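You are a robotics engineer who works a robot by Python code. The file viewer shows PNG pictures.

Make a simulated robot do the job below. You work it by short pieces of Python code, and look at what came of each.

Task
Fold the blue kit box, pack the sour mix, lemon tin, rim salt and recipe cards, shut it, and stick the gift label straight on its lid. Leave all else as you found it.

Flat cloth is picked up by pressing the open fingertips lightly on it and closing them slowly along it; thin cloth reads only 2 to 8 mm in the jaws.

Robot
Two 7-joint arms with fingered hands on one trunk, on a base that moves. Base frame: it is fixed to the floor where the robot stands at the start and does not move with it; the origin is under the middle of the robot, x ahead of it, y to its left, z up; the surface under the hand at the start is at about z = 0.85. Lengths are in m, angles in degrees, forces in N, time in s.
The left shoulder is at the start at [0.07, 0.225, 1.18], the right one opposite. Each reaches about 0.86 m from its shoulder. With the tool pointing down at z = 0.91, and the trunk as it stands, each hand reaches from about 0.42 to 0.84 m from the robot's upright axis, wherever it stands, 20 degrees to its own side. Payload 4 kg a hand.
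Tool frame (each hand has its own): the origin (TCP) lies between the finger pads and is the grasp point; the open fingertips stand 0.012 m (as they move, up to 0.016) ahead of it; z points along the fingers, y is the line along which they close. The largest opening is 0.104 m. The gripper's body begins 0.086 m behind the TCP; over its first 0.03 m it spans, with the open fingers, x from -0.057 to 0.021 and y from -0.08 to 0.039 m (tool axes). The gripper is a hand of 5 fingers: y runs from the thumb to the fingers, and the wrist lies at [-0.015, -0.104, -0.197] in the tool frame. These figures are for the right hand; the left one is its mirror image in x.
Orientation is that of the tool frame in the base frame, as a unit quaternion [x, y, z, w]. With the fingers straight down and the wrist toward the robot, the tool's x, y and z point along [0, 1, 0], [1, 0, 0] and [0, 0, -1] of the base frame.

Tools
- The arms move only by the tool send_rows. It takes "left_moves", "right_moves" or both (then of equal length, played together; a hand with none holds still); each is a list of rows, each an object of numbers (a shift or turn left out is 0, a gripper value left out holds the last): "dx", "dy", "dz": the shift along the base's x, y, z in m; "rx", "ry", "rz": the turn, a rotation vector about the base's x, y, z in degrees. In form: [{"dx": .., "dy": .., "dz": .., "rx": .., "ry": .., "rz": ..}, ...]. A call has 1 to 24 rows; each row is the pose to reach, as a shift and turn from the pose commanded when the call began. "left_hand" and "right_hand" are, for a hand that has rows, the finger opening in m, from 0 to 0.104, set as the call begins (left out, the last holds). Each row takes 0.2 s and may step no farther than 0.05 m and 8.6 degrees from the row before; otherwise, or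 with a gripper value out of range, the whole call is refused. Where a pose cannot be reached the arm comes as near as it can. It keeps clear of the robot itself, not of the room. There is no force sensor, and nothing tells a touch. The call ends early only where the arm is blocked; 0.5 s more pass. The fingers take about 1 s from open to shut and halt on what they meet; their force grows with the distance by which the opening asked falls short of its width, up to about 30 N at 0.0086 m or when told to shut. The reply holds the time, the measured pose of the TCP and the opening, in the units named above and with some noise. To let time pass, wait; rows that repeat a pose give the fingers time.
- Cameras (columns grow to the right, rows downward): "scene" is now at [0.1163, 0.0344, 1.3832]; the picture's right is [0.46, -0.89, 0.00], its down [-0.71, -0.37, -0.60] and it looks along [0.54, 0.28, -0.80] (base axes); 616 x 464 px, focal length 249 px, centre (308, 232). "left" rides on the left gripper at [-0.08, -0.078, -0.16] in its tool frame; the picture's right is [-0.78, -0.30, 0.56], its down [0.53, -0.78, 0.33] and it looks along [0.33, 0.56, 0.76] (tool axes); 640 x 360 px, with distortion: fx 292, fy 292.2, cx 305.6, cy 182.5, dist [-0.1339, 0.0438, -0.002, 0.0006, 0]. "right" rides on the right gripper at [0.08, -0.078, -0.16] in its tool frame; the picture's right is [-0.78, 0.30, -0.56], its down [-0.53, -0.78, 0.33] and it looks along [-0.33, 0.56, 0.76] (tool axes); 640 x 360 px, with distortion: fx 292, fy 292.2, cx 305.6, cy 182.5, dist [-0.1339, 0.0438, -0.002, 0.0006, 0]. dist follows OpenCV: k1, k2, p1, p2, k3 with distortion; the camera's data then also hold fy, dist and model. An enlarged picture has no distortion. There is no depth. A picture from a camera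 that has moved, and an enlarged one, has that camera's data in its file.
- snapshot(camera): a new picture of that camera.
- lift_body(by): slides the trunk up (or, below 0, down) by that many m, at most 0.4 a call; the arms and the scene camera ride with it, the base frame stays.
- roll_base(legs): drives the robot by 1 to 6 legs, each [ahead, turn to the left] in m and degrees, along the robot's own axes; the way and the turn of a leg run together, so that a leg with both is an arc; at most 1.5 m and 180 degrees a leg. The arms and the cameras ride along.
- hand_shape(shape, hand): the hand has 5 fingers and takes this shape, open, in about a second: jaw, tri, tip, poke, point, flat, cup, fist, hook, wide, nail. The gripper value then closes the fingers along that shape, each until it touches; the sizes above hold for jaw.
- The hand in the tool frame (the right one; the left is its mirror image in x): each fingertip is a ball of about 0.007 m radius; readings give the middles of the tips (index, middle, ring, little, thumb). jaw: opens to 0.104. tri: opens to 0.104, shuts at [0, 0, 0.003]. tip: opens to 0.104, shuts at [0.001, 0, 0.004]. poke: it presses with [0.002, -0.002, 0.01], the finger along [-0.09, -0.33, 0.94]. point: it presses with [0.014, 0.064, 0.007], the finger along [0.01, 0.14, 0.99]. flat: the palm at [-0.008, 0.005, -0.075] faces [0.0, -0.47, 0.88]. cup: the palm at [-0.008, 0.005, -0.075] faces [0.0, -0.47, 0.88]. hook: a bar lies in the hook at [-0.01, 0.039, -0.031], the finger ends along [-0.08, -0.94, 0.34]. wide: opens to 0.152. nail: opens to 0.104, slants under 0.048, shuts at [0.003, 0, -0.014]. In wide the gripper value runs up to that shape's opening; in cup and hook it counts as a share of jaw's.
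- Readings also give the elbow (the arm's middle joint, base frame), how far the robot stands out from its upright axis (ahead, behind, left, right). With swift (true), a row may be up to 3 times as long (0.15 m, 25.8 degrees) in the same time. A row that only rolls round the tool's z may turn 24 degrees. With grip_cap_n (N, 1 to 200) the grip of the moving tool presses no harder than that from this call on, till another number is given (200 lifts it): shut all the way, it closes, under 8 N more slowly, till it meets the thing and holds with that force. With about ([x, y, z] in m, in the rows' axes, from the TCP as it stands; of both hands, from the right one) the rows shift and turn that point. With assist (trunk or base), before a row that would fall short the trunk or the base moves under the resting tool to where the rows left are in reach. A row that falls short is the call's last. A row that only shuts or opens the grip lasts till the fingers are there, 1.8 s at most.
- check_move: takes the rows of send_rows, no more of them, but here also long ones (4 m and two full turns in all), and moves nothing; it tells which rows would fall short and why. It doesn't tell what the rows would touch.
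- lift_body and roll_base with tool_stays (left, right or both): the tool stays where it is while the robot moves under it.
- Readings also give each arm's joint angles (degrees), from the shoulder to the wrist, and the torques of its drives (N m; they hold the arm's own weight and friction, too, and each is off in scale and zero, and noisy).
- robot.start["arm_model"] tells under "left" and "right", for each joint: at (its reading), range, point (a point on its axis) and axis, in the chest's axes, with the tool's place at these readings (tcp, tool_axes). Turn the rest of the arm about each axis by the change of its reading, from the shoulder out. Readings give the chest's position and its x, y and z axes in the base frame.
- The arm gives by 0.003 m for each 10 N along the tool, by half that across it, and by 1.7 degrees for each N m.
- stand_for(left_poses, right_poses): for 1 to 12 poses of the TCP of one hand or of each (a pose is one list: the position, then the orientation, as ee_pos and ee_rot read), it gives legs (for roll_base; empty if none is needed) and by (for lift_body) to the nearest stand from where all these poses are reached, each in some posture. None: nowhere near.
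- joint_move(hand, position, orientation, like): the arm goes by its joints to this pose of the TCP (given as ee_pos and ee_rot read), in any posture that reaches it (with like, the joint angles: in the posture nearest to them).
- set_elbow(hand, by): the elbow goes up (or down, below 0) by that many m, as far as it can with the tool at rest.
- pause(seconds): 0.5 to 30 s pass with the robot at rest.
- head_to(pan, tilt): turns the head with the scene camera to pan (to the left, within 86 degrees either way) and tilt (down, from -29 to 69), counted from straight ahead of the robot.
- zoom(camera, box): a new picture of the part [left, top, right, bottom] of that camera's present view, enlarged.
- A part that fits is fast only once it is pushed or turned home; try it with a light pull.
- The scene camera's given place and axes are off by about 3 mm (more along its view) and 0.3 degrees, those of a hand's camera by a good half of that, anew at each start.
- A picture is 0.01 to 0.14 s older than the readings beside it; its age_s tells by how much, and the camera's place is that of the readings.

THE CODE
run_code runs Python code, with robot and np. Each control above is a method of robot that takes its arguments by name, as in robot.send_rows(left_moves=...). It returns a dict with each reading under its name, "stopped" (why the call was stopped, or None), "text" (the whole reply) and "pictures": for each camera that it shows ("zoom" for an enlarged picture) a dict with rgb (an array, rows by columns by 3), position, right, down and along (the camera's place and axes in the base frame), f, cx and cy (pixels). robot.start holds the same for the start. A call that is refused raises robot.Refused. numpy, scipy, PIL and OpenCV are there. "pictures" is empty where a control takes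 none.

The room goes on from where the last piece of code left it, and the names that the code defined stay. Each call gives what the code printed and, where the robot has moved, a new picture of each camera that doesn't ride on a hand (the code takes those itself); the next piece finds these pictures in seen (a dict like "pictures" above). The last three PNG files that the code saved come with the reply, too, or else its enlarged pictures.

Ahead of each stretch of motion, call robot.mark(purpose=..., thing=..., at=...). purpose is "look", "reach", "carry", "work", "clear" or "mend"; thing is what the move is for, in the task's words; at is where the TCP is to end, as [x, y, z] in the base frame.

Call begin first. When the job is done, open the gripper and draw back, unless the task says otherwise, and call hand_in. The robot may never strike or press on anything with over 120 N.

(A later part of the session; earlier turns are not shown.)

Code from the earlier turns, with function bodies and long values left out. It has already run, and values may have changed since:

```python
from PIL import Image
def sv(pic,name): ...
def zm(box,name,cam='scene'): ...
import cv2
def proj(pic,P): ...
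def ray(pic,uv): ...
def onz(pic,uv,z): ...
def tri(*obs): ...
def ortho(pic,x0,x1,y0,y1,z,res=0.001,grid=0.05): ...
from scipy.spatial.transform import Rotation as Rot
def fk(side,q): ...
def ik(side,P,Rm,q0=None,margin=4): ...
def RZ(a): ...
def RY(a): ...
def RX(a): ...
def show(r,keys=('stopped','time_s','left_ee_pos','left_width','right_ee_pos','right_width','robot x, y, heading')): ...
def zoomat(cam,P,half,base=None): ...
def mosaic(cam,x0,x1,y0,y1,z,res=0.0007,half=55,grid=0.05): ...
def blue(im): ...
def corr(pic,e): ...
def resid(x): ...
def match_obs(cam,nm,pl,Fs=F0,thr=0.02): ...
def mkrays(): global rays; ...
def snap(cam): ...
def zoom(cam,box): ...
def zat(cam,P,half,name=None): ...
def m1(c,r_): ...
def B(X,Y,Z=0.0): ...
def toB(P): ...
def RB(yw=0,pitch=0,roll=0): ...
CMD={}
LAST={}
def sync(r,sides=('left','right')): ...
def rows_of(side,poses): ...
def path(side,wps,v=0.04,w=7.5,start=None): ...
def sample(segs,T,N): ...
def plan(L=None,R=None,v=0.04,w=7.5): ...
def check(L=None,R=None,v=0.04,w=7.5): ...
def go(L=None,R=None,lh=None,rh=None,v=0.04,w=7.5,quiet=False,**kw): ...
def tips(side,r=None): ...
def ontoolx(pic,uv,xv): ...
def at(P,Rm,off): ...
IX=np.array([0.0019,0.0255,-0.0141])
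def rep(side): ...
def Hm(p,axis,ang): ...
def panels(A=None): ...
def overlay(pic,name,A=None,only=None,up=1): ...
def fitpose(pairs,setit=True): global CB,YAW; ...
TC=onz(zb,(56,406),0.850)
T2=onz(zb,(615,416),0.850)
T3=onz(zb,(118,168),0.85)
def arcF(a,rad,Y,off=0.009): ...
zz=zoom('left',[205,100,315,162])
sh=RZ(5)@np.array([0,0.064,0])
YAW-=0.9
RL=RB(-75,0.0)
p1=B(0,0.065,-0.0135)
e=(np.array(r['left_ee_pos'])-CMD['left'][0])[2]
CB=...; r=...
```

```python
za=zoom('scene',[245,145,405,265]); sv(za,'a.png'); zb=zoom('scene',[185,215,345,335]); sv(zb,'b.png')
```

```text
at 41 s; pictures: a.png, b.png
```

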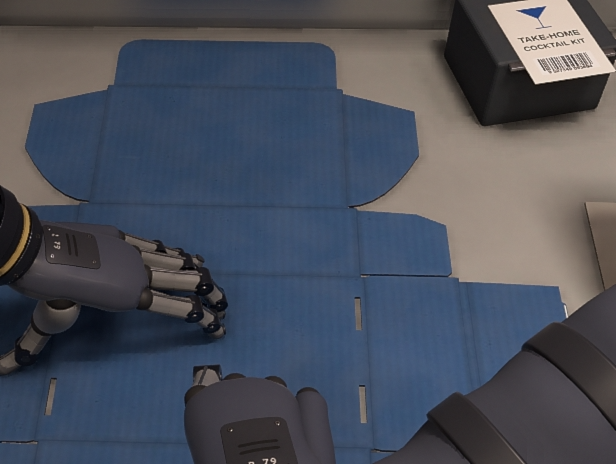

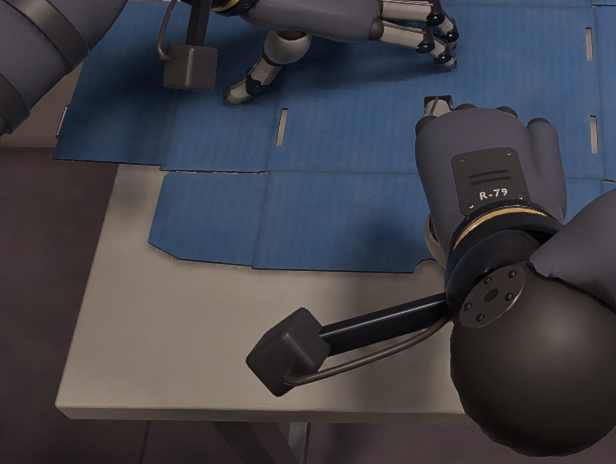

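```python
fitpose([(za,(35,104),(289.3,184,0)),(za,(415,111),(289.3,-184,0)),(za,(446,225),(142.2,-200,0)),(za,(558,287),(76,-287,0)),(zb,(148,241),(-142,200,0)),(zb,(53,158),(-76,287,0))])
def chest(r=None):
    r=r or LAST['r']; return np.array(r['chest position']),np.array(r['chest axes']).T
def ikw(side,pose,q0):
    c,A=chest(); return ik(side,A.T@(pose[0]-c),A.T@pose[1],q0)
def fkw(side,q):
    c,A=chest(); p,Rm,pts=fk(side,q); return c+A@p,A@Rm,[c+A@x_ for x_ in pts]
tgt=at(B(0.095,-0.21,0.09),RB(0,-5),IX)
qn,e=ikw('right',tgt,[40,25,-35,85,50,-60,20]); print(np.round(qn),e)
qc=np.array(LAST['r']['right_joint angles'])
for a in np.linspace(0,1,9):
    p,Rm,pts=fkw('right',qc+(qn-qc)*a); print(round(a,2),'tcp',np.round(p,3),'cam',np.round(p+Rm@[0.08,-0.078,-0.16],3),'wrist',np.round(pts[5],3),'elbow',np.round(pts[3],3))
```

```text
pose [0.4051 0.3218 4.2302] res mm [-0.1 -0.1 -0.   0.3  0.1  0.   0.4 -0.5 -0.1  0.4 -0.3 -0.4]
[ 45.  23. -44.  85.  27. -79.  35.] 4.065793575489025e-05
0.0 tcp [0.247 0.293 0.943] cam [0.114 0.34  1.077] wrist [0.105 0.239 1.107] elbow [0.259 0.002 1.236]
0.12 tcp [0.17  0.349 0.919] cam [0.151 0.367 1.112] wrist [0.132 0.264 1.122] elbow [ 0.254 -0.008  1.211]
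0.25 tcp [0.118 0.424 0.977] cam [0.214 0.371 1.139] wrist [0.166 0.278 1.139] elbow [ 0.247 -0.018  1.187]
0.38 tcp [0.148 0.486 1.09 ] cam [0.281 0.352 1.138] wrist [0.206 0.28  1.155] elbow [ 0.238 -0.029  1.163]
0.5 tcp [0.268 0.49  1.193] cam [0.327 0.32  1.115] wrist [0.25  0.268 1.166] elbow [ 0.227 -0.041  1.142]
0.62 tcp [0.427 0.417 1.219] cam [0.346 0.293 1.092] wrist [0.295 0.243 1.17 ] elbow [ 0.214 -0.053  1.121]
0.75 tcp [0.542 0.297 1.152] cam [0.359 0.271 1.087] wrist [0.338 0.205 1.167] elbow [ 0.199 -0.065  1.102]
0.88 tcp [0.56  0.183 1.032] cam [0.384 0.241 1.095] wrist [0.376 0.154 1.155] elbow [ 0.182 -0.078  1.085]
1.0 tcp [0.489 0.116 0.93 ] cam [0.419 0.191 1.096] wrist [0.403 0.094 1.136] elbow [ 0.163 -0.091  1.069]
at 41 s; pictures: none, as the robot has not moved
```

```python
IXW=np.array([-0.0056,0.0826,-0.0146])
RLh=RB(-10,-12); RRh=RB(0,-4)
Lw=[(CMD['left'][0]+[0,0,0.03],CMD['left'][1],0.02),at(B(0.097,0.213,0.035),RLh,IXW),at(B(0.097,0.213,0.0068),RLh,IXW)+(0.012,)]
Rw=[at(B(0.099,-0.213,0.05),RRh,IX),at(B(0.099,-0.213,0.0072),RRh,IX)+(0.012,)]
c=check(L=Lw,R=Rw)
if 'every row is in reach' in c['text']:
    robot.mark(purpose='reach',thing='blue kit box blank, back edges of the side panels',at=Rw[-1][0].tolist())
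    r=go(L=Lw,R=Rw); rep('left'); rep('right')
    overlay(zat('right',tips('right')[0],110),'a.png'); overlay(zat('left',tips('left')[0],110),'b.png')
```

```text
13 rows; every row is in reach
left fingertips at the last pose, as now bent (base frame): [[0.485, 0.541, 0.86], [0.49, 0.557, 0.858], [0.49, 0.575, 0.861], [0.49, 0.593, 0.883], [0.323, 0.563, 0.894]]
right fingertips at the last pose, as now bent (base frame): [[0.519, 0.117, 0.859], [0.494, 0.104, 0.894], [0.493, 0.088, 0.904], [0.493, 0.076, 0.91], [0.469, 0.113, 0.864]]
left N 13 box [ 13.6 233.    9.5] err [-1.8 -0.2 -0.2] 0.2deg w 0.1517 q [28.3, 40.3, -31.6, 90.1, 40.5, -72.0, 16.7]
right N 13 box [  73.8 -214.6   -4. ] err [1.2 0.4 1.1] 0.3deg w 0.0366 q [86.0, 24.1, -126.9, 76.2, -126.8, 36.9, -99.6]
left tips box [[95.6, 212.4, 6.5], [-63.7, 247.3, 42.8]] tool [[-0.0058, 0.0832, -0.0146], [0.0004, -0.0838, -0.0163]] tq [12.52, 6.25, 5.32, 5.42, -0.12, 0.63, 0.05]
right tips box [[100.3, -212.7, 8.2], [49.0, -212.3, 13.0]] tool [[0.0019, 0.0255, -0.0141], [0.0023, -0.026, -0.0152]] tq [17.51, 0.98, 5.06, -1.66, -0.31, -0.3, -0.1]
at 45 s; pictures: scene, a.png, b.png
```

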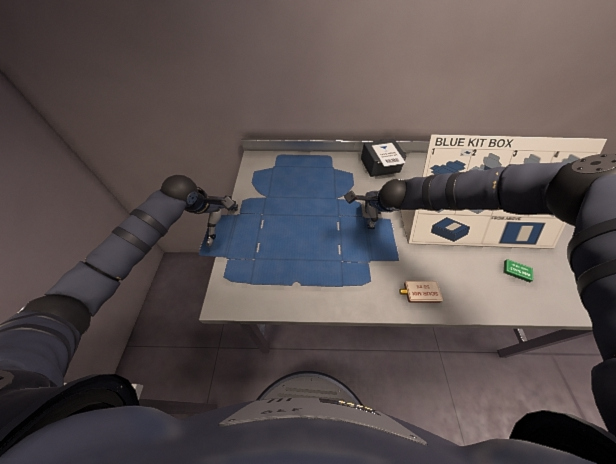

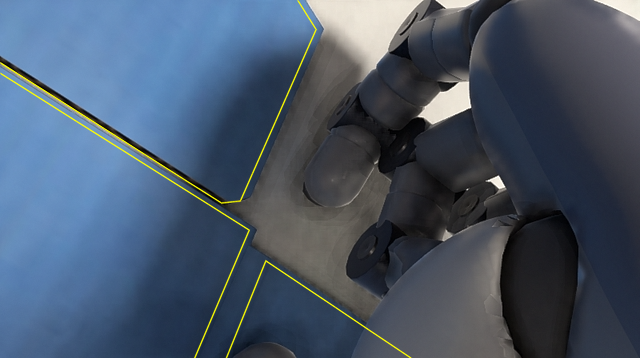

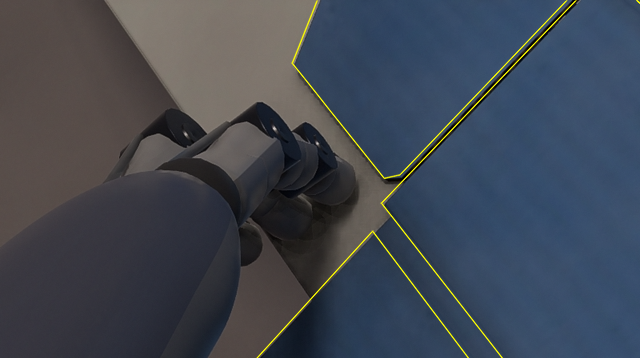

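```python
sh=RZ(5)@np.array([-0.010,0.060,0])
l1=at(B(0.0905,0.212,0.0062),RLh,IXW); r1=at(B(0.0905,-0.2065,0.0076),RRh,IX)
robot.mark(purpose='carry',thing='blue kit box blank, to the table edges',at=(r1[0]+sh-RZ(1.7)@[0.19,0,0]).tolist())
r=go(L=[l1+(0.008,),(l1[0]+sh*0.75,RLh),(l1[0]+sh+[0,0,-0.006],RLh)],R=[r1+(0.008,),(r1[0]+sh,RRh)],v=0.012); CB=CB+sh
rep('left'); rep('right')
overlay(zoom('scene',[155,145,405,333]),'a.png',up=2); overlay(zat('right',tips('right')[0],110),'b.png'); overlay(zat('left',tips('left')[0],110),'c.png')
```

```text
left N 7 box [ -3.  291.7   3.8] err [-1.1 -0.3  0.7] 0.2deg w 0.1518 q [23.7, 47.3, -28.6, 89.5, 46.6, -66.9, 11.7]
right N 7 box [  54.8 -148.6   -3.4] err [1.5 0.1 1.3] 0.3deg w 0.0367 q [84.3, 18.0, -124.4, 78.5, -130.7, 43.9, -92.1]
left tips box [[89.8, 211.2, 0.7], [-69.5, 246.1, 37.2]] tool [[-0.0058, 0.0832, -0.0146], [0.0004, -0.0838, -0.0163]] tq [11.24, 8.29, 5.75, 4.5, -0.08, 0.62, -0.02]
right tips box [[92.0, -206.4, 8.8], [40.7, -206.1, 13.6]] tool [[0.0019, 0.0255, -0.0141], [0.0023, -0.026, -0.0152]] tq [16.87, 0.1, 5.36, -1.01, -0.46, -0.15, 0.0]
at 47 s; pictures: scene, a.png, b.png, c.png
```

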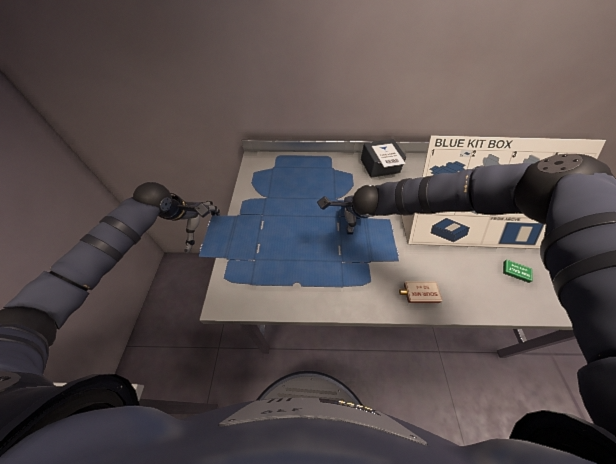

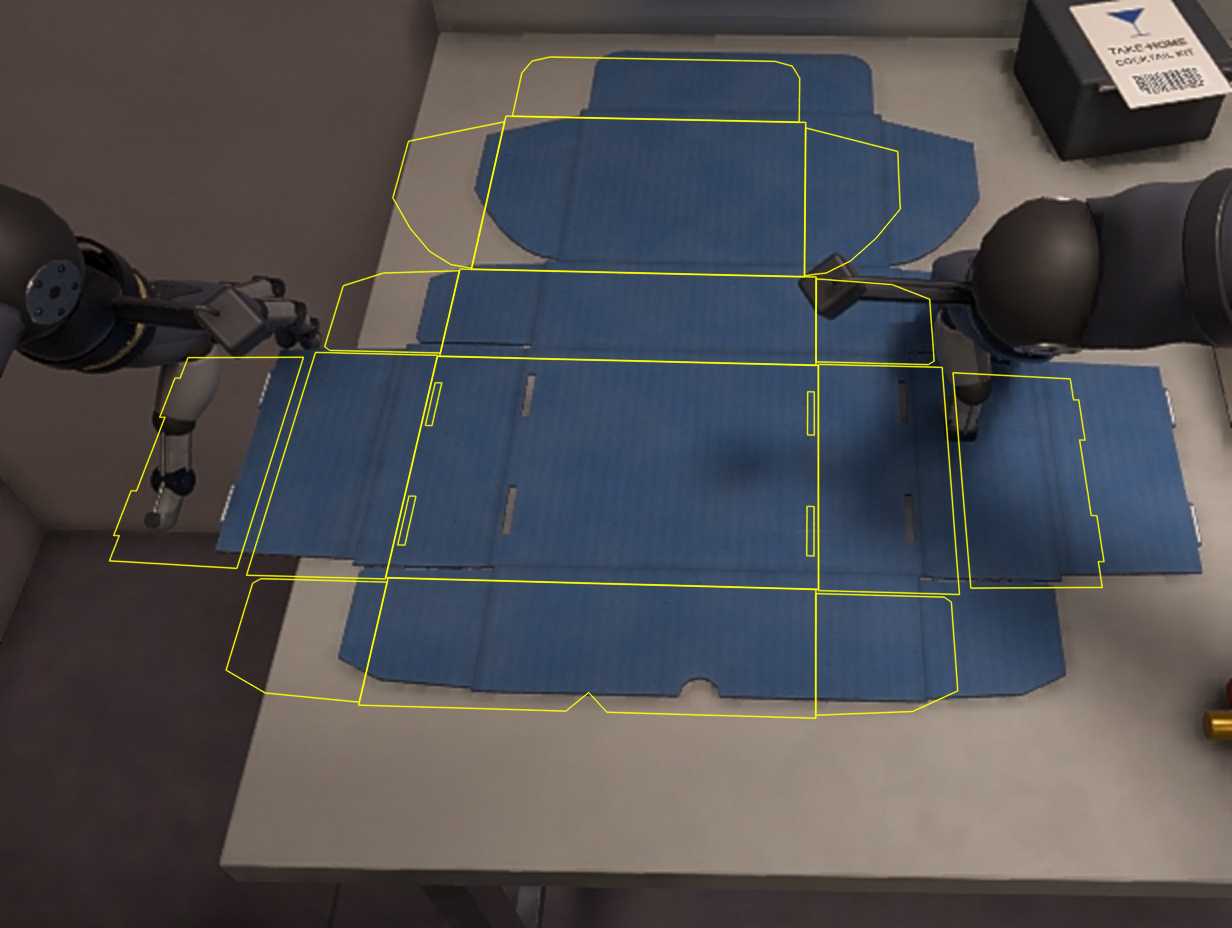

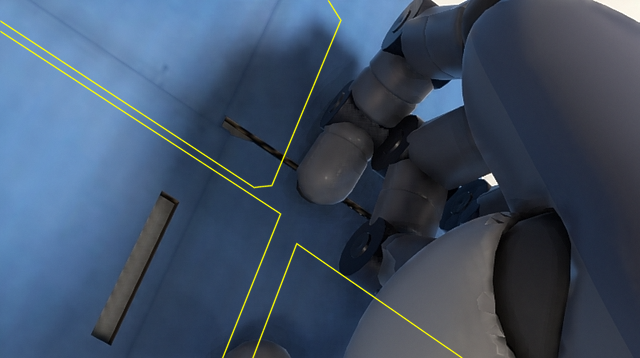

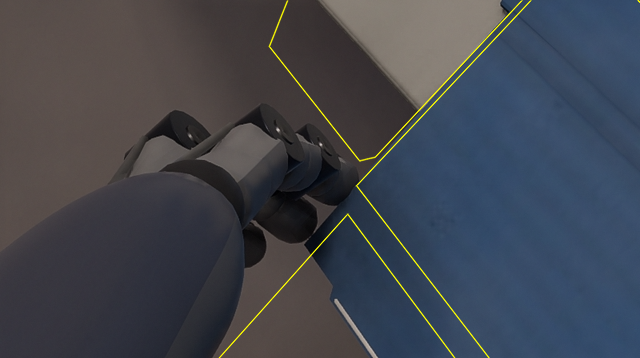

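```python
CB=CB-sh
za=zoom('scene',[245,145,405,265]); sv(za,'a.png'); zb=zoom('scene',[185,215,345,335]); sv(zb,'b.png')
```

```text
at 47 s; pictures: a.png, b.png
```

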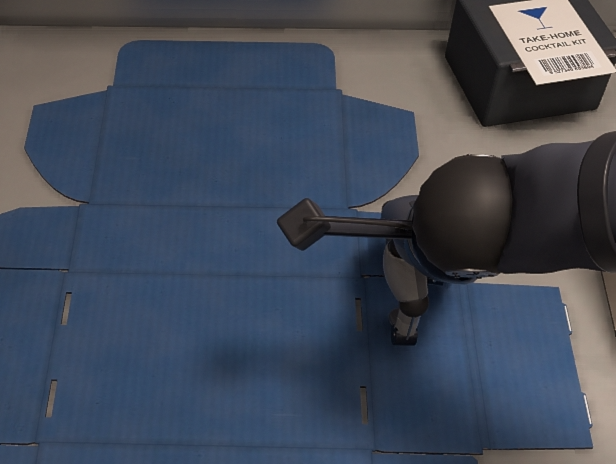

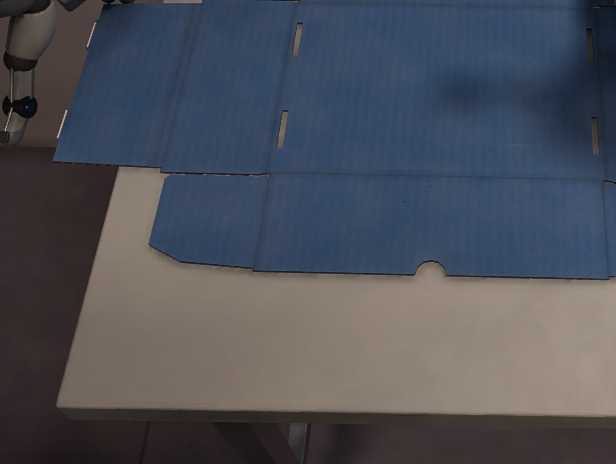

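```python
fitpose([(za,(34,105),(289.3,184,0)),(za,(414,112),(289.3,-184,0)),(za,(591,447),(-76,-287,0)),(za,(558,287),(76,-287,0)),(zb,(149,244),(-142,200,0)),(zb,(53,160),(-76,287,0))])
robot.mark(purpose='mend',thing='blue kit box blank, back edge of the right side panel',at=at(B(0.096,-0.214,0.0035),RRh,IX)[0].tolist())
r=go(R=[at(B(0.096,-0.205,0.012),RRh,IX)+(0.025,),at(B(0.096,-0.214,0.010),RRh,IX)+(0.01,),at(B(0.096,-0.214,0.003),RRh,IX)+(0.005,)]); rep('right'); rep('left')
overlay(zat('right',tips('right')[0],110),'b.png')
```

```text
pose [0.4047 0.3227 4.4612] res mm [-0.4 -0.2  0.  -0.3  1.3  0.1  0.3 -0.3 -0.7 -0.2 -0.6 -0.1]
right N 5 box [  70.9 -217.2   -7.4] err [ 1.4 -1.3  1.9] 0.3deg w 0.0364 q [84.7, 24.4, -125.9, 76.2, -128.6, 37.2, -99.0]
right tips box [[97.3, -215.3, 4.9], [46.0, -214.8, 9.5]] tool [[0.0019, 0.0255, -0.0141], [0.0023, -0.026, -0.0152]] tq [14.19, 0.83, 5.47, 0.03, -0.11, -0.28, -0.01]
left tips box [[79.9, 270.9, 1.1], [-79.3, 306.4, 37.6]] tool [[-0.0058, 0.0832, -0.0146], [0.0004, -0.0838, -0.0163]] tq [11.55, 7.54, 5.57, 4.84, -0.06, 0.59, -0.01]
at 49 s; pictures: scene, b.png
```

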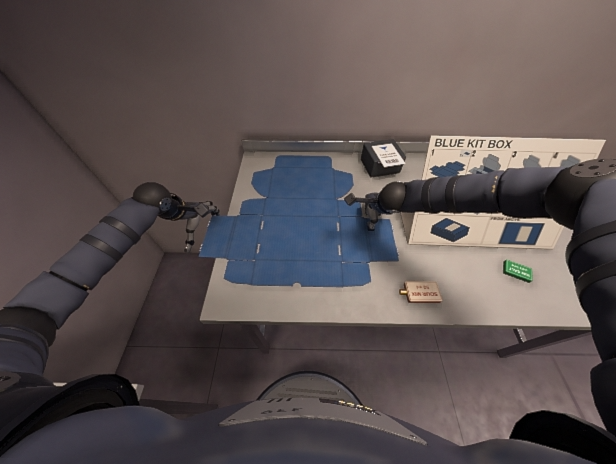

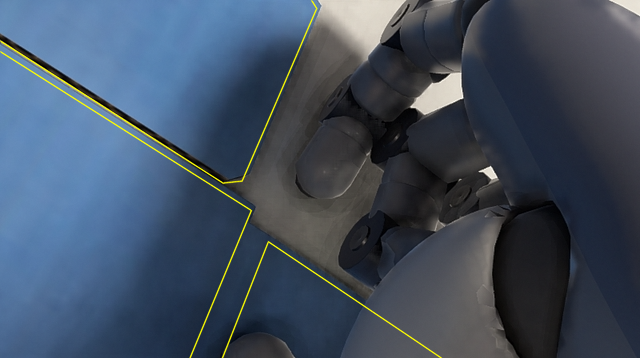

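```python
sh=RZ(5)@np.array([-0.010,0.060,0])
r1=at(B(0.0895,-0.2055,0.0032),RRh,IX)
robot.mark(purpose='carry',thing='blue kit box blank, to the table edges',at=(r1[0]+sh-RZ(1.7)@[0.19,0,0]).tolist())
r=go(L=[at(B(0.089,0.274,0.0),RLh,IXW)+(0.008,),at(B(0.089,0.274,-0.013),RLh,IXW)+(0.008,),at(B(0.079,0.274,-0.013),RLh,IXW)+(0.002,)],R=[r1+(0.006,),(r1[0]+sh,RRh)],v=0.011); CB=CB+sh
rep('left'); rep('right')
overlay(zoom('scene',[155,145,405,333]),'a.png',up=2); overlay(zat('right',tips('right')[0],110),'b.png'); overlay(zat('left',tips('left')[0],110),'c.png')
```

```text
left N 8 box [ -3.4 293.9  -9.5] err [-0.9 -0.6  0.6] 0.2deg w 0.1518 q [22.6, 47.0, -28.7, 88.3, 46.2, -65.1, 11.1]
right N 8 box [  53.8 -147.8   -7.2] err [ 1.3 -0.3  1.9] 0.4deg w 0.0355 q [83.2, 18.0, -123.4, 78.0, -131.9, 44.4, -92.1]
left tips box [[89.1, 213.0, -12.5], [-70.1, 248.6, 23.8]] tool [[-0.0058, 0.0832, -0.0146], [0.0004, -0.0838, -0.0163]] tq [11.77, 7.46, 5.59, 4.67, 0.03, 0.59, -0.02]
right tips box [[90.7, -205.8, 5.2], [39.4, -205.2, 9.7]] tool [[0.0019, 0.0255, -0.0141], [0.0023, -0.026, -0.0152]] tq [13.94, -1.0, 4.91, 0.15, -0.13, -0.43, -0.05]
at 51 s; pictures: scene, a.png, b.png, c.png
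```

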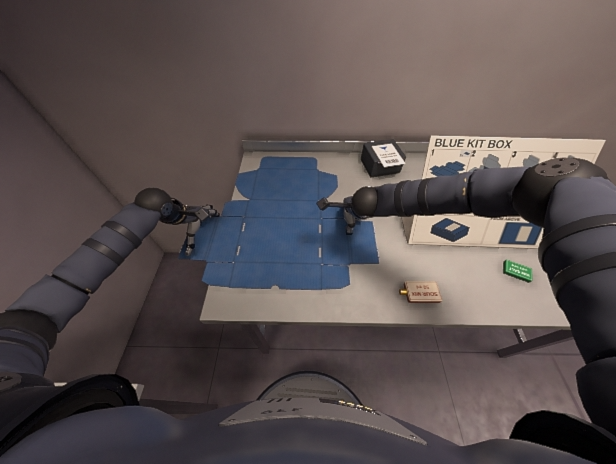

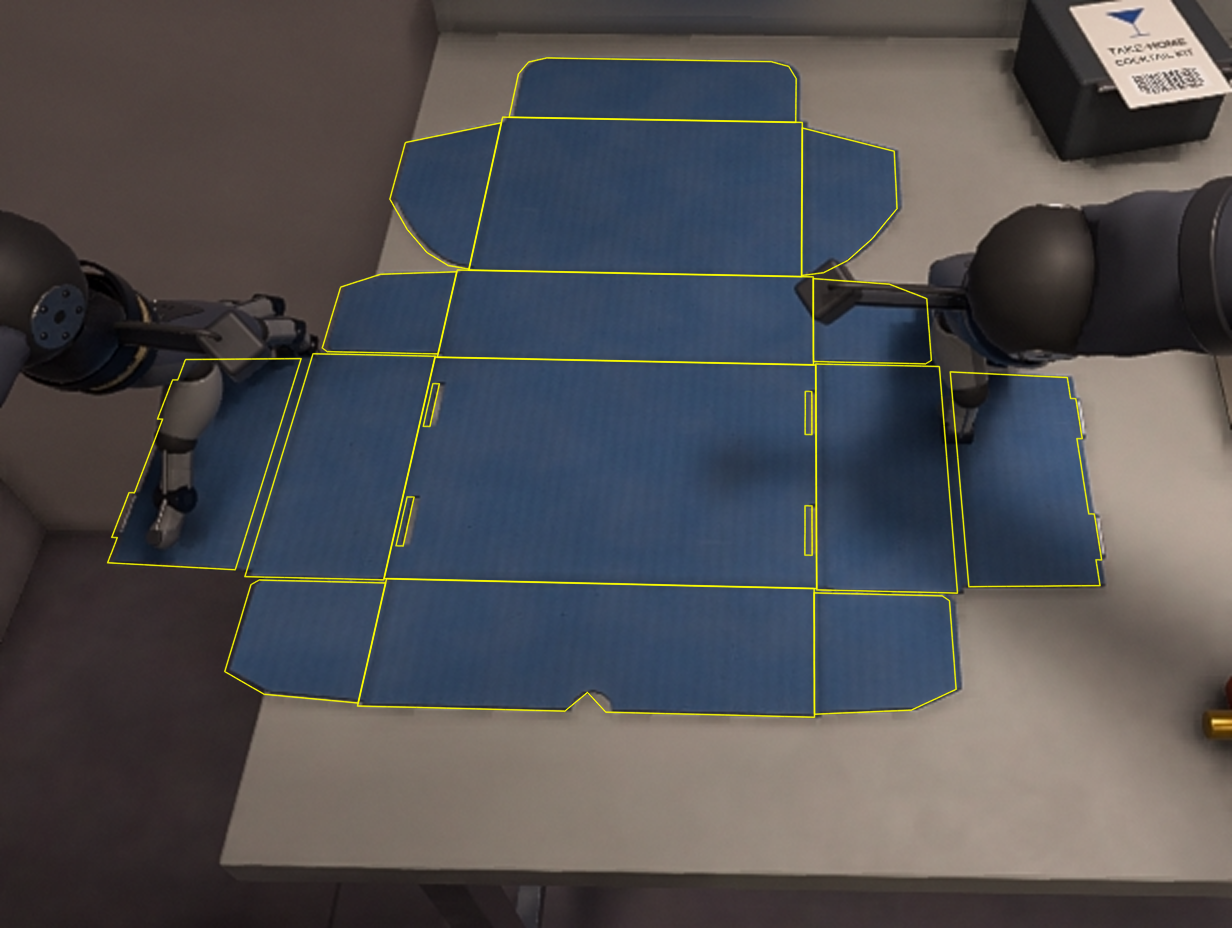

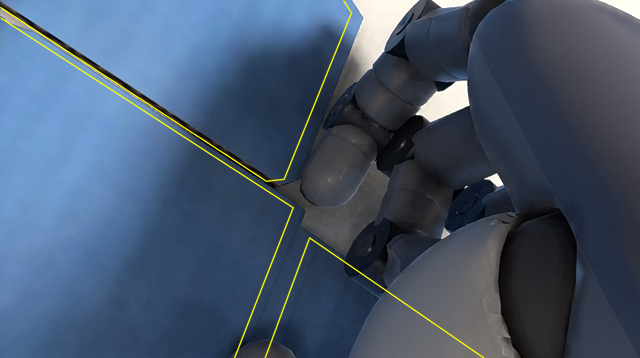

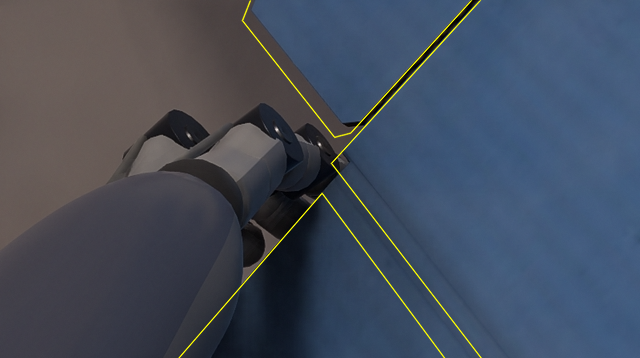

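```python
r0=LAST['r']
r=robot.roll_base(legs=[[-0.187,0]]); LAST['r']=r; show(r)
dL=np.array(r['left_ee_pos'])-r0['left_ee_pos']; dR=np.array(r['right_ee_pos'])-r0['right_ee_pos']; print(dL,dR)
CB=CB+np.r_[((dL+dR)/2)[:2],0]+RZ(YAW)@[0,-0.0025,0]
sync(r); rep('left'); rep('right')
overlay(zoom('scene',[155,145,405,333]),'a.png',up=2); overlay(snap('right'),'b.png'); overlay(snap('left'),'c.png')
```

```text
{'stopped': None, 'time_s': 57.4, 'left_ee_pos': [0.1906, 0.6091, 0.8434], 'left_width': 0.1519, 'right_ee_pos': [0.2832, 0.1729, 0.845], 'right_width': 0.0363, 'robot x, y, heading': [-0.329, 0.2329, 1.7]}
[-0.1878 -0.0064  0.0009] [-0.1866 -0.0067  0.0002]
left tips box [[87.2, 216.2, -12.0], [-70.7, 251.3, 24.6]] tool [[-0.0055, 0.0819, -0.0138], [0.0004, -0.0838, -0.0163]] tq [11.85, 8.01, 5.53, 4.95, 0.03, 0.58, -0.01]
right tips box [[90.9, -204.1, 5.2], [40.0, -202.9, 9.9]] tool [[0.0013, 0.0251, -0.0139], [0.0023, -0.026, -0.0152]] tq [15.25, -0.61, 5.0, -0.36, -0.14, -0.13, -0.11]
at 57 s; pictures: scene, a.png, b.png, c.png
```

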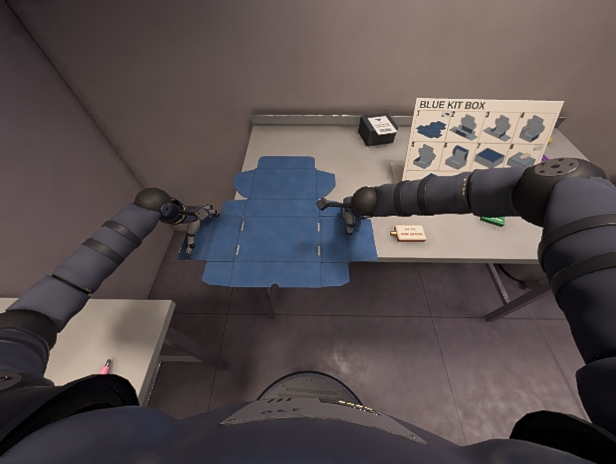

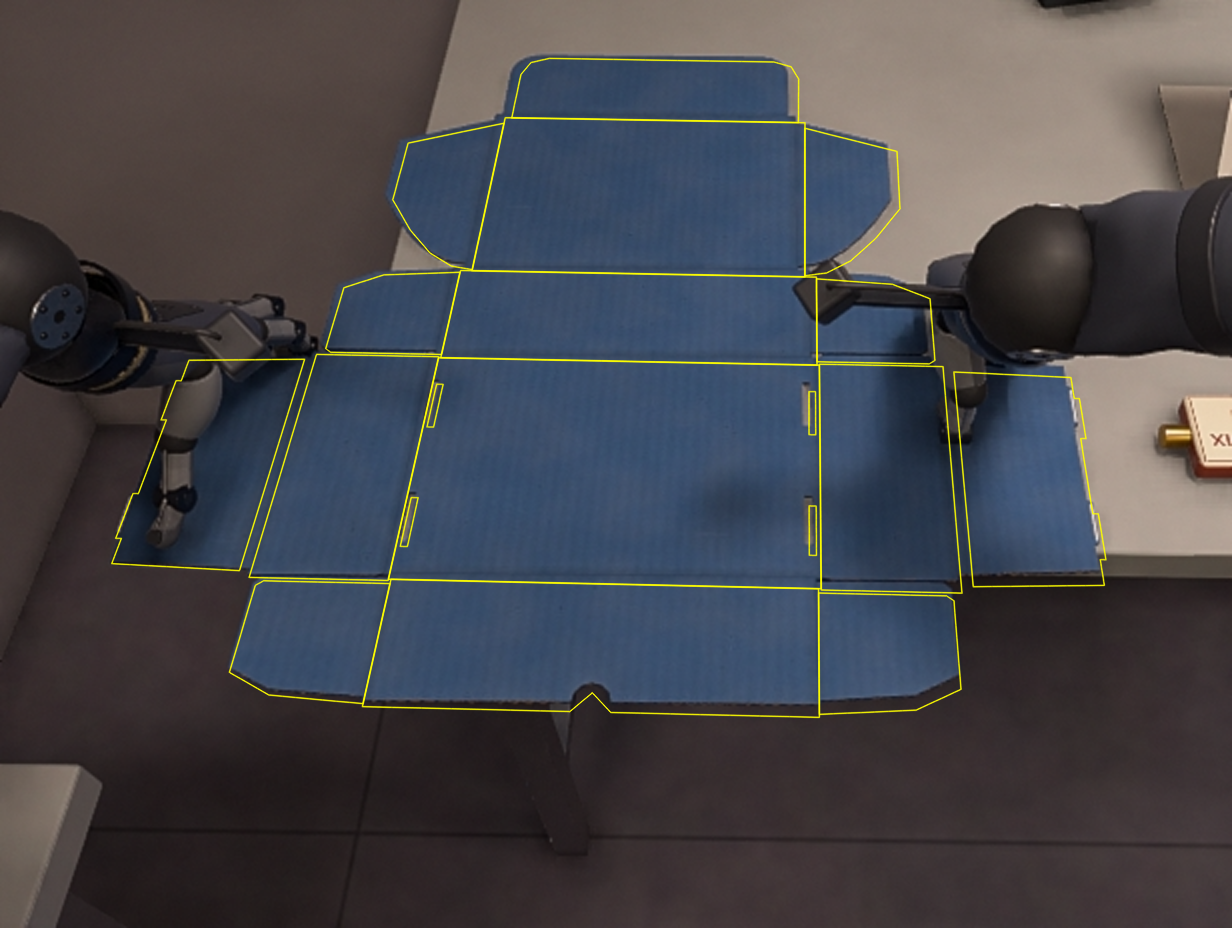

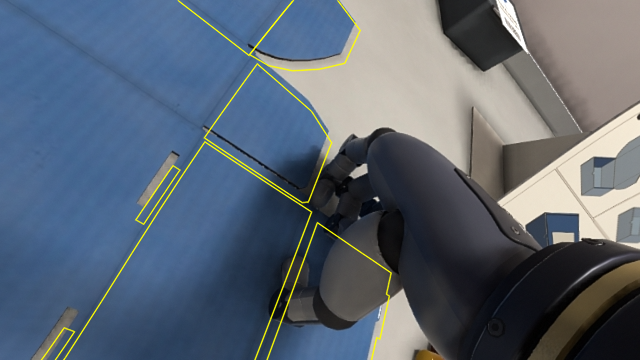

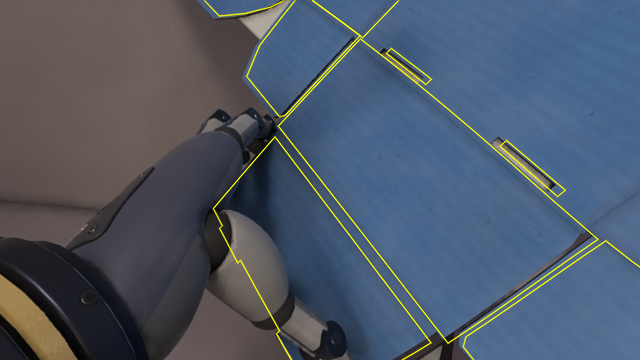

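```python
zz=zoom('right',[265,160,375,222]); im=np.clip(np.asarray(zz['rgb']).astype(float)*1.8,0,255)
Image.fromarray(cv2.resize(im.astype(np.uint8),None,fx=2,fy=2,interpolation=cv2.INTER_CUBIC)).save('a.png')
za=zoom('scene',[220,145,400,280]); sv(za,'b.png'); zb=zoom('scene',[170,195,330,315]); sv(zb,'c.png')
```

```text
at 57 s; pictures: a.png, b.png, c.png
```

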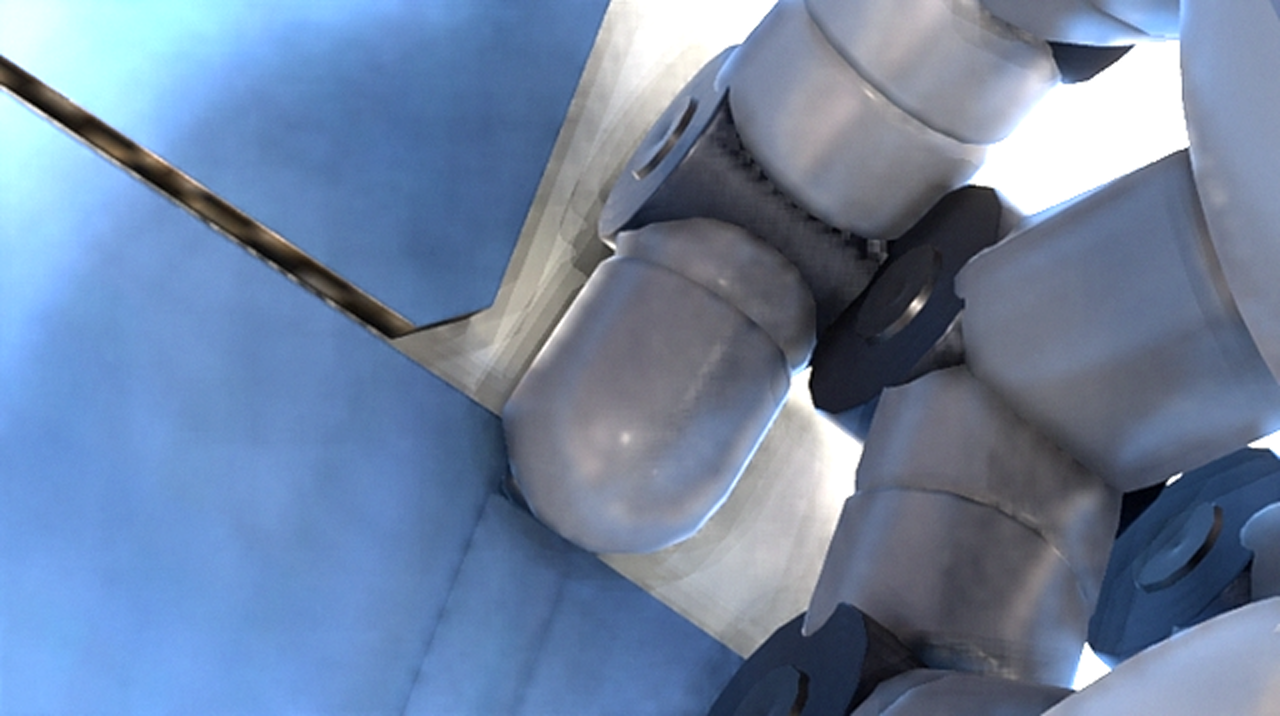

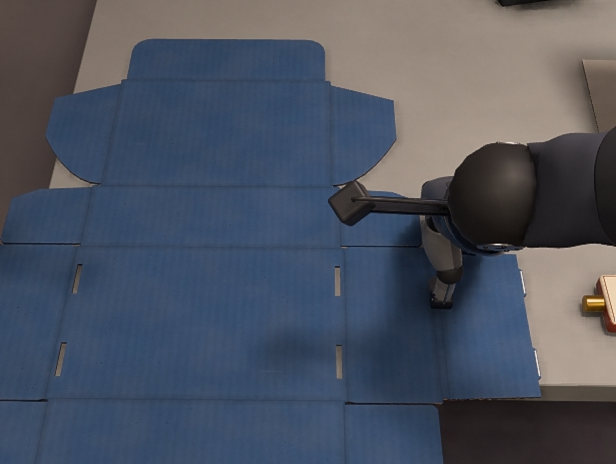

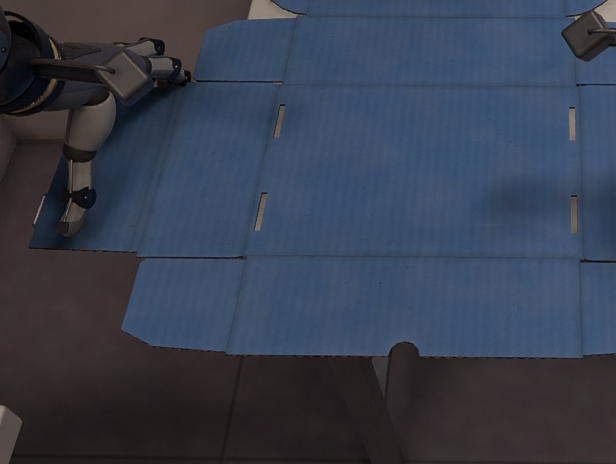

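```python
fitpose([(za,(56,97),(289.3,184,0)),(za,(393,100),(289.3,-184,0)),(za,(540,397),(-76,-287,0)),(za,(517,255),(76,-287,0)),(zb,(122,327),(-142,200,0))])
def tabinfo(): print('table corner',np.round(toB(TC)*1000),'front pt',np.round(toB(T2)*1000),'left pt',np.round(toB(T3)*1000))
tabinfo(); rep('right'); rep('left')
print(np.round(toB(onz(za,(580,386),0.849))*1000), np.round(toB(onz(za,(50,170),0.849))*1000))
for z_ in (0.852,0.845,0.84): print(np.round(toB(onz(zb,(29,247),z_))*1000,1))
```

```text
pose [0.2083 0.3756 5.1008] res mm [ 0.  -0.2  1.3  0.   0.5 -0.3 -0.9 -0.6 -0.6  0.5]
table corner [-62. 167.  -2.] front pt [ -63. -190.   -2.] left pt [112. 167.  -2.]
right tips box [[82.6, -207.7, 5.2], [31.7, -205.9, 9.9]] tool [[0.0013, 0.0251, -0.0139], [0.0023, -0.026, -0.0152]] tq [15.25, -0.61, 5.0, -0.36, -0.14, -0.13, -0.11]
left tips box [[83.5, 212.7, -12.0], [-74.0, 249.6, 24.6]] tool [[-0.0055, 0.0819, -0.0138], [0.0004, -0.0838, -0.0163]] tq [11.85, 8.01, 5.53, 4.95, 0.03, 0.58, -0.01]
[ -63. -323.   -3.] [182. 171.  -3.]
[-78.2 285.6   0. ]
[-74.3 289.9  -7. ]
[-71.4 292.9 -12. ]
at 57 s; pictures: none, as the robot has not moved
```

```python
d=RZ(YAW)@np.array([-0.008,0,0])
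pl,Rl_=CMD['left']; pr,Rr_=CMD['right']
robot.mark(purpose='carry',thing='blue kit box blank, to the table edges',at=(pr+d).tolist())
r=go(L=[(pl+d,Rl_),(pl+d+[0.003,0.002,0],Rl_,0.001)],R=[(pr+d-[0,0,0.001],Rr_,0.004),(pr+d+[0.004,-0.003,0.006],Rr_,0.008),(pr+d+[-0.02,0,0.09],Rr_,0.04)],v=0.004); CB=CB+d
TH=np.array([0.0023,-0.026,-0.0152])
pre=at(B(-0.20,-0.07,0.05),RB(12,30),TH)
qn,e=ikw('right',pre,[25,25,-45,110,30,-50,20]); print(np.round(qn),e)
robot.mark(purpose='reach',thing='blue kit box front wall',at=at(B(-0.15,-0.07,-0.014),RB(12,30),TH)[0].tolist())
try:
    r=robot.joint_move(hand='right',position=pre[0].tolist(),orientation=Rot.from_matrix(pre[1]).as_quat().tolist(),like=qn.tolist()); LAST['r']=r; sync(r,['right']); print(r['stopped'],r['right_joint angles'],r['time_s']); rep('right')
except robot.Refused as ex: print('refused',ex)
overlay(zoom('scene',[155,145,405,333]),'a.png',up=2)
```

```text
left N 6 box [-1.000e-01  2.341e+02 -9.300e+00] err [ 1.8 -1.6 -0.7] 0.2deg w 0.152 q [21.7, 47.7, -28.4, 89.3, 46.4, -65.0, 11.4]
right N 6 box [  27.5 -207.8   84.7] err [-1.  -1.1  1.7] 0.2deg w 0.0363 q [94.1, 24.3, -120.8, 94.8, -127.4, 53.3, -91.6]
[ -6.  13. -60. 120. -49. -59.  53.] 0.0002145194119751802
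None [-7.8, 12.2, -58.6, 120.3, -49.4, -57.9, 51.9] 64.1
right tips box [[-155.5, -62.2, 75.5], [-198.8, -71.0, 50.1]] tool [[0.0018, 0.0249, -0.015], [0.0023, -0.026, -0.0152]] tq [2.18, -1.99, 0.99, 7.35, -0.74, 0.6, -0.04]
at 64 s; pictures: scene, a.png
```

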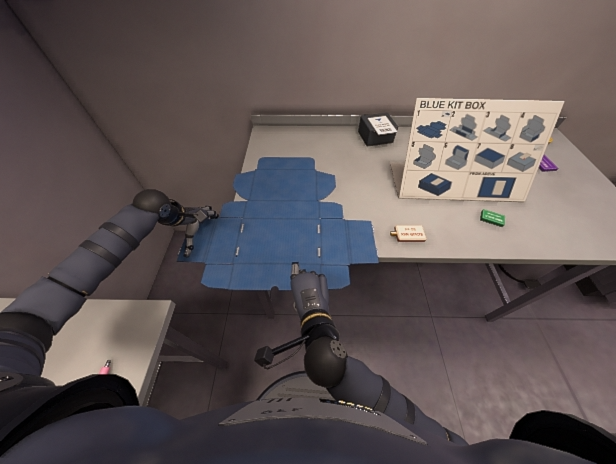

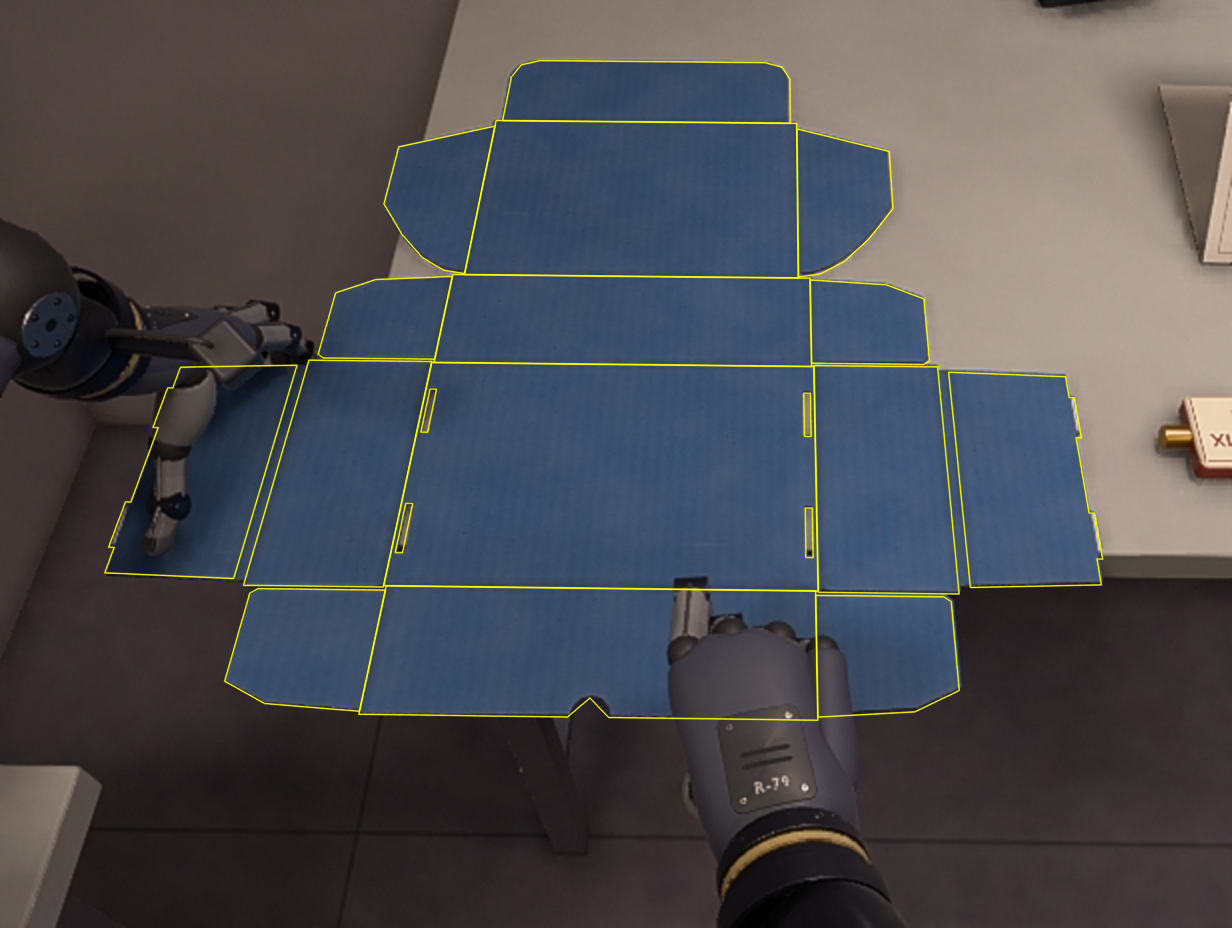

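```python
RL=RB(-75,0.0)
Lw=[(CMD['left'][0]+[0.003,0,0.045],CMD['left'][1],0.025),(B(0,0.065,0.025),RL),(B(0,0.065,-0.0105),RL,0.012)]
Rw=[at(B(-0.178,-0.07,-0.015),RB(12,33),TH)+(0.02,),at(B(-0.149,-0.07,-0.014),RB(12,33),TH)+(0.01,)]
arc=[at(arcF(a,0.066,-0.07,0.010),RB(12,33-a*0.27),TH) for a in range(0,101,10)]
c=check(L=Lw,R=Rw+arc)
if 'every row is in reach' in c['text']:
    r=go(L=Lw,R=Rw); rep('left'); rep('right')
    overlay(snap('right'),'a.png')
```

```text
14 rows; every row is in reach
left fingertips at the last pose, as now bent (base frame): [[0.219, 0.359, 0.856], [0.235, 0.365, 0.854], [0.251, 0.37, 0.858], [0.266, 0.382, 0.878], [0.167, 0.518, 0.857]]
right fingertips at the last pose, as now bent (base frame): [[0.174, 0.314, 0.923], [0.146, 0.294, 0.952], [0.147, 0.277, 0.96], [0.149, 0.265, 0.967], [0.125, 0.299, 0.918]]
left N 14 box [ 2.4 64.9 -6.8] err [2.4 0.1 3.7] 0.7deg w 0.152 q [31.4, 35.8, -38.0, 81.9, 75.2, -65.9, -53.8]
right N 14 box [-119.9  -64.6  -12.8] err [-1.   1.3 -0.2] 0.2deg w 0.0364 q [-4.2, 10.5, -54.4, 104.0, -55.0, -45.4, 64.1]
left tips box [[17.7, -16.7, 8.5], [-18.9, 146.2, 8.5]] tool [[-0.0062, 0.083, -0.0143], [0.0004, -0.0838, -0.0163]] tq [10.51, 4.15, 3.66, 4.3, 0.15, 0.25, -0.04]
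right tips box [[-107.8, -60.3, 13.3], [-149.9, -68.6, -14.2]] tool [[0.0018, 0.0249, -0.015], [0.0023, -0.026, -0.0152]] tq [2.79, -3.06, 0.89, 6.99, -0.7, 0.32, -0.07]
at 67 s; pictures: scene, a.png
```

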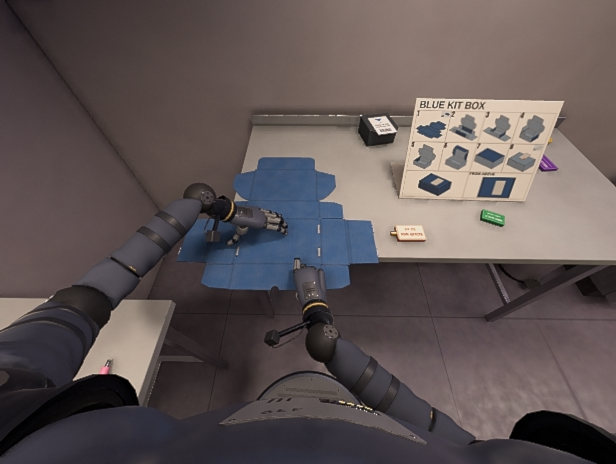

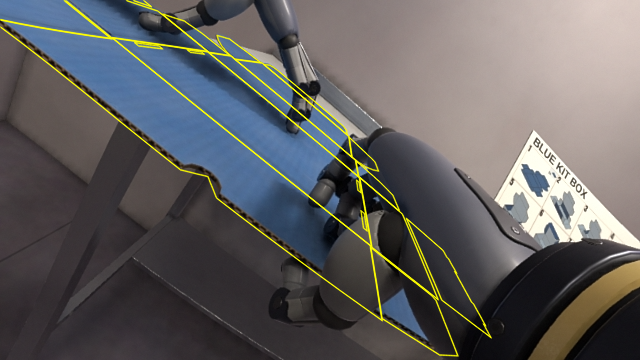

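```python
robot.mark(purpose='work',thing='blue kit box front wall',at=arc[-1][0].tolist())
r=go(R=arc,v=0.014); rep('right'); rep('left')
overlay(snap('right'),'a.png',dict(F=100),only=['F','eFL','eFR','base']); overlay(snap('left'),'b.png',dict(F=100),only=['F','eFL','eFR','base']); sv(zoom('scene',[155,165,405,333]),'c.png')
```

```text
right N 8 box [-56.9 -65.8  56.8] err [-3.7  0.4  2.5] 0.5deg w 0.0365 q [21.8, 4.0, -50.4, 105.3, -5.8, -81.0, 37.5]
right tips box [[-34.6, -59.2, 74.4], [-83.5, -69.5, 70.0]] tool [[0.0018, 0.0249, -0.015], [0.0022, -0.0252, -0.016]] tq [12.01, -5.77, 3.4, 7.16, -0.89, 1.21, -0.02]
left tips box [[19.5, -17.4, 8.9], [-17.7, 145.6, 8.9]] tool [[-0.0062, 0.083, -0.0143], [0.0006, -0.084, -0.0161]] tq [9.2, 3.87, 2.47, 3.28, 0.19, -0.49, -0.07]
at 69 s; pictures: scene, a.png, b.png, c.png
```

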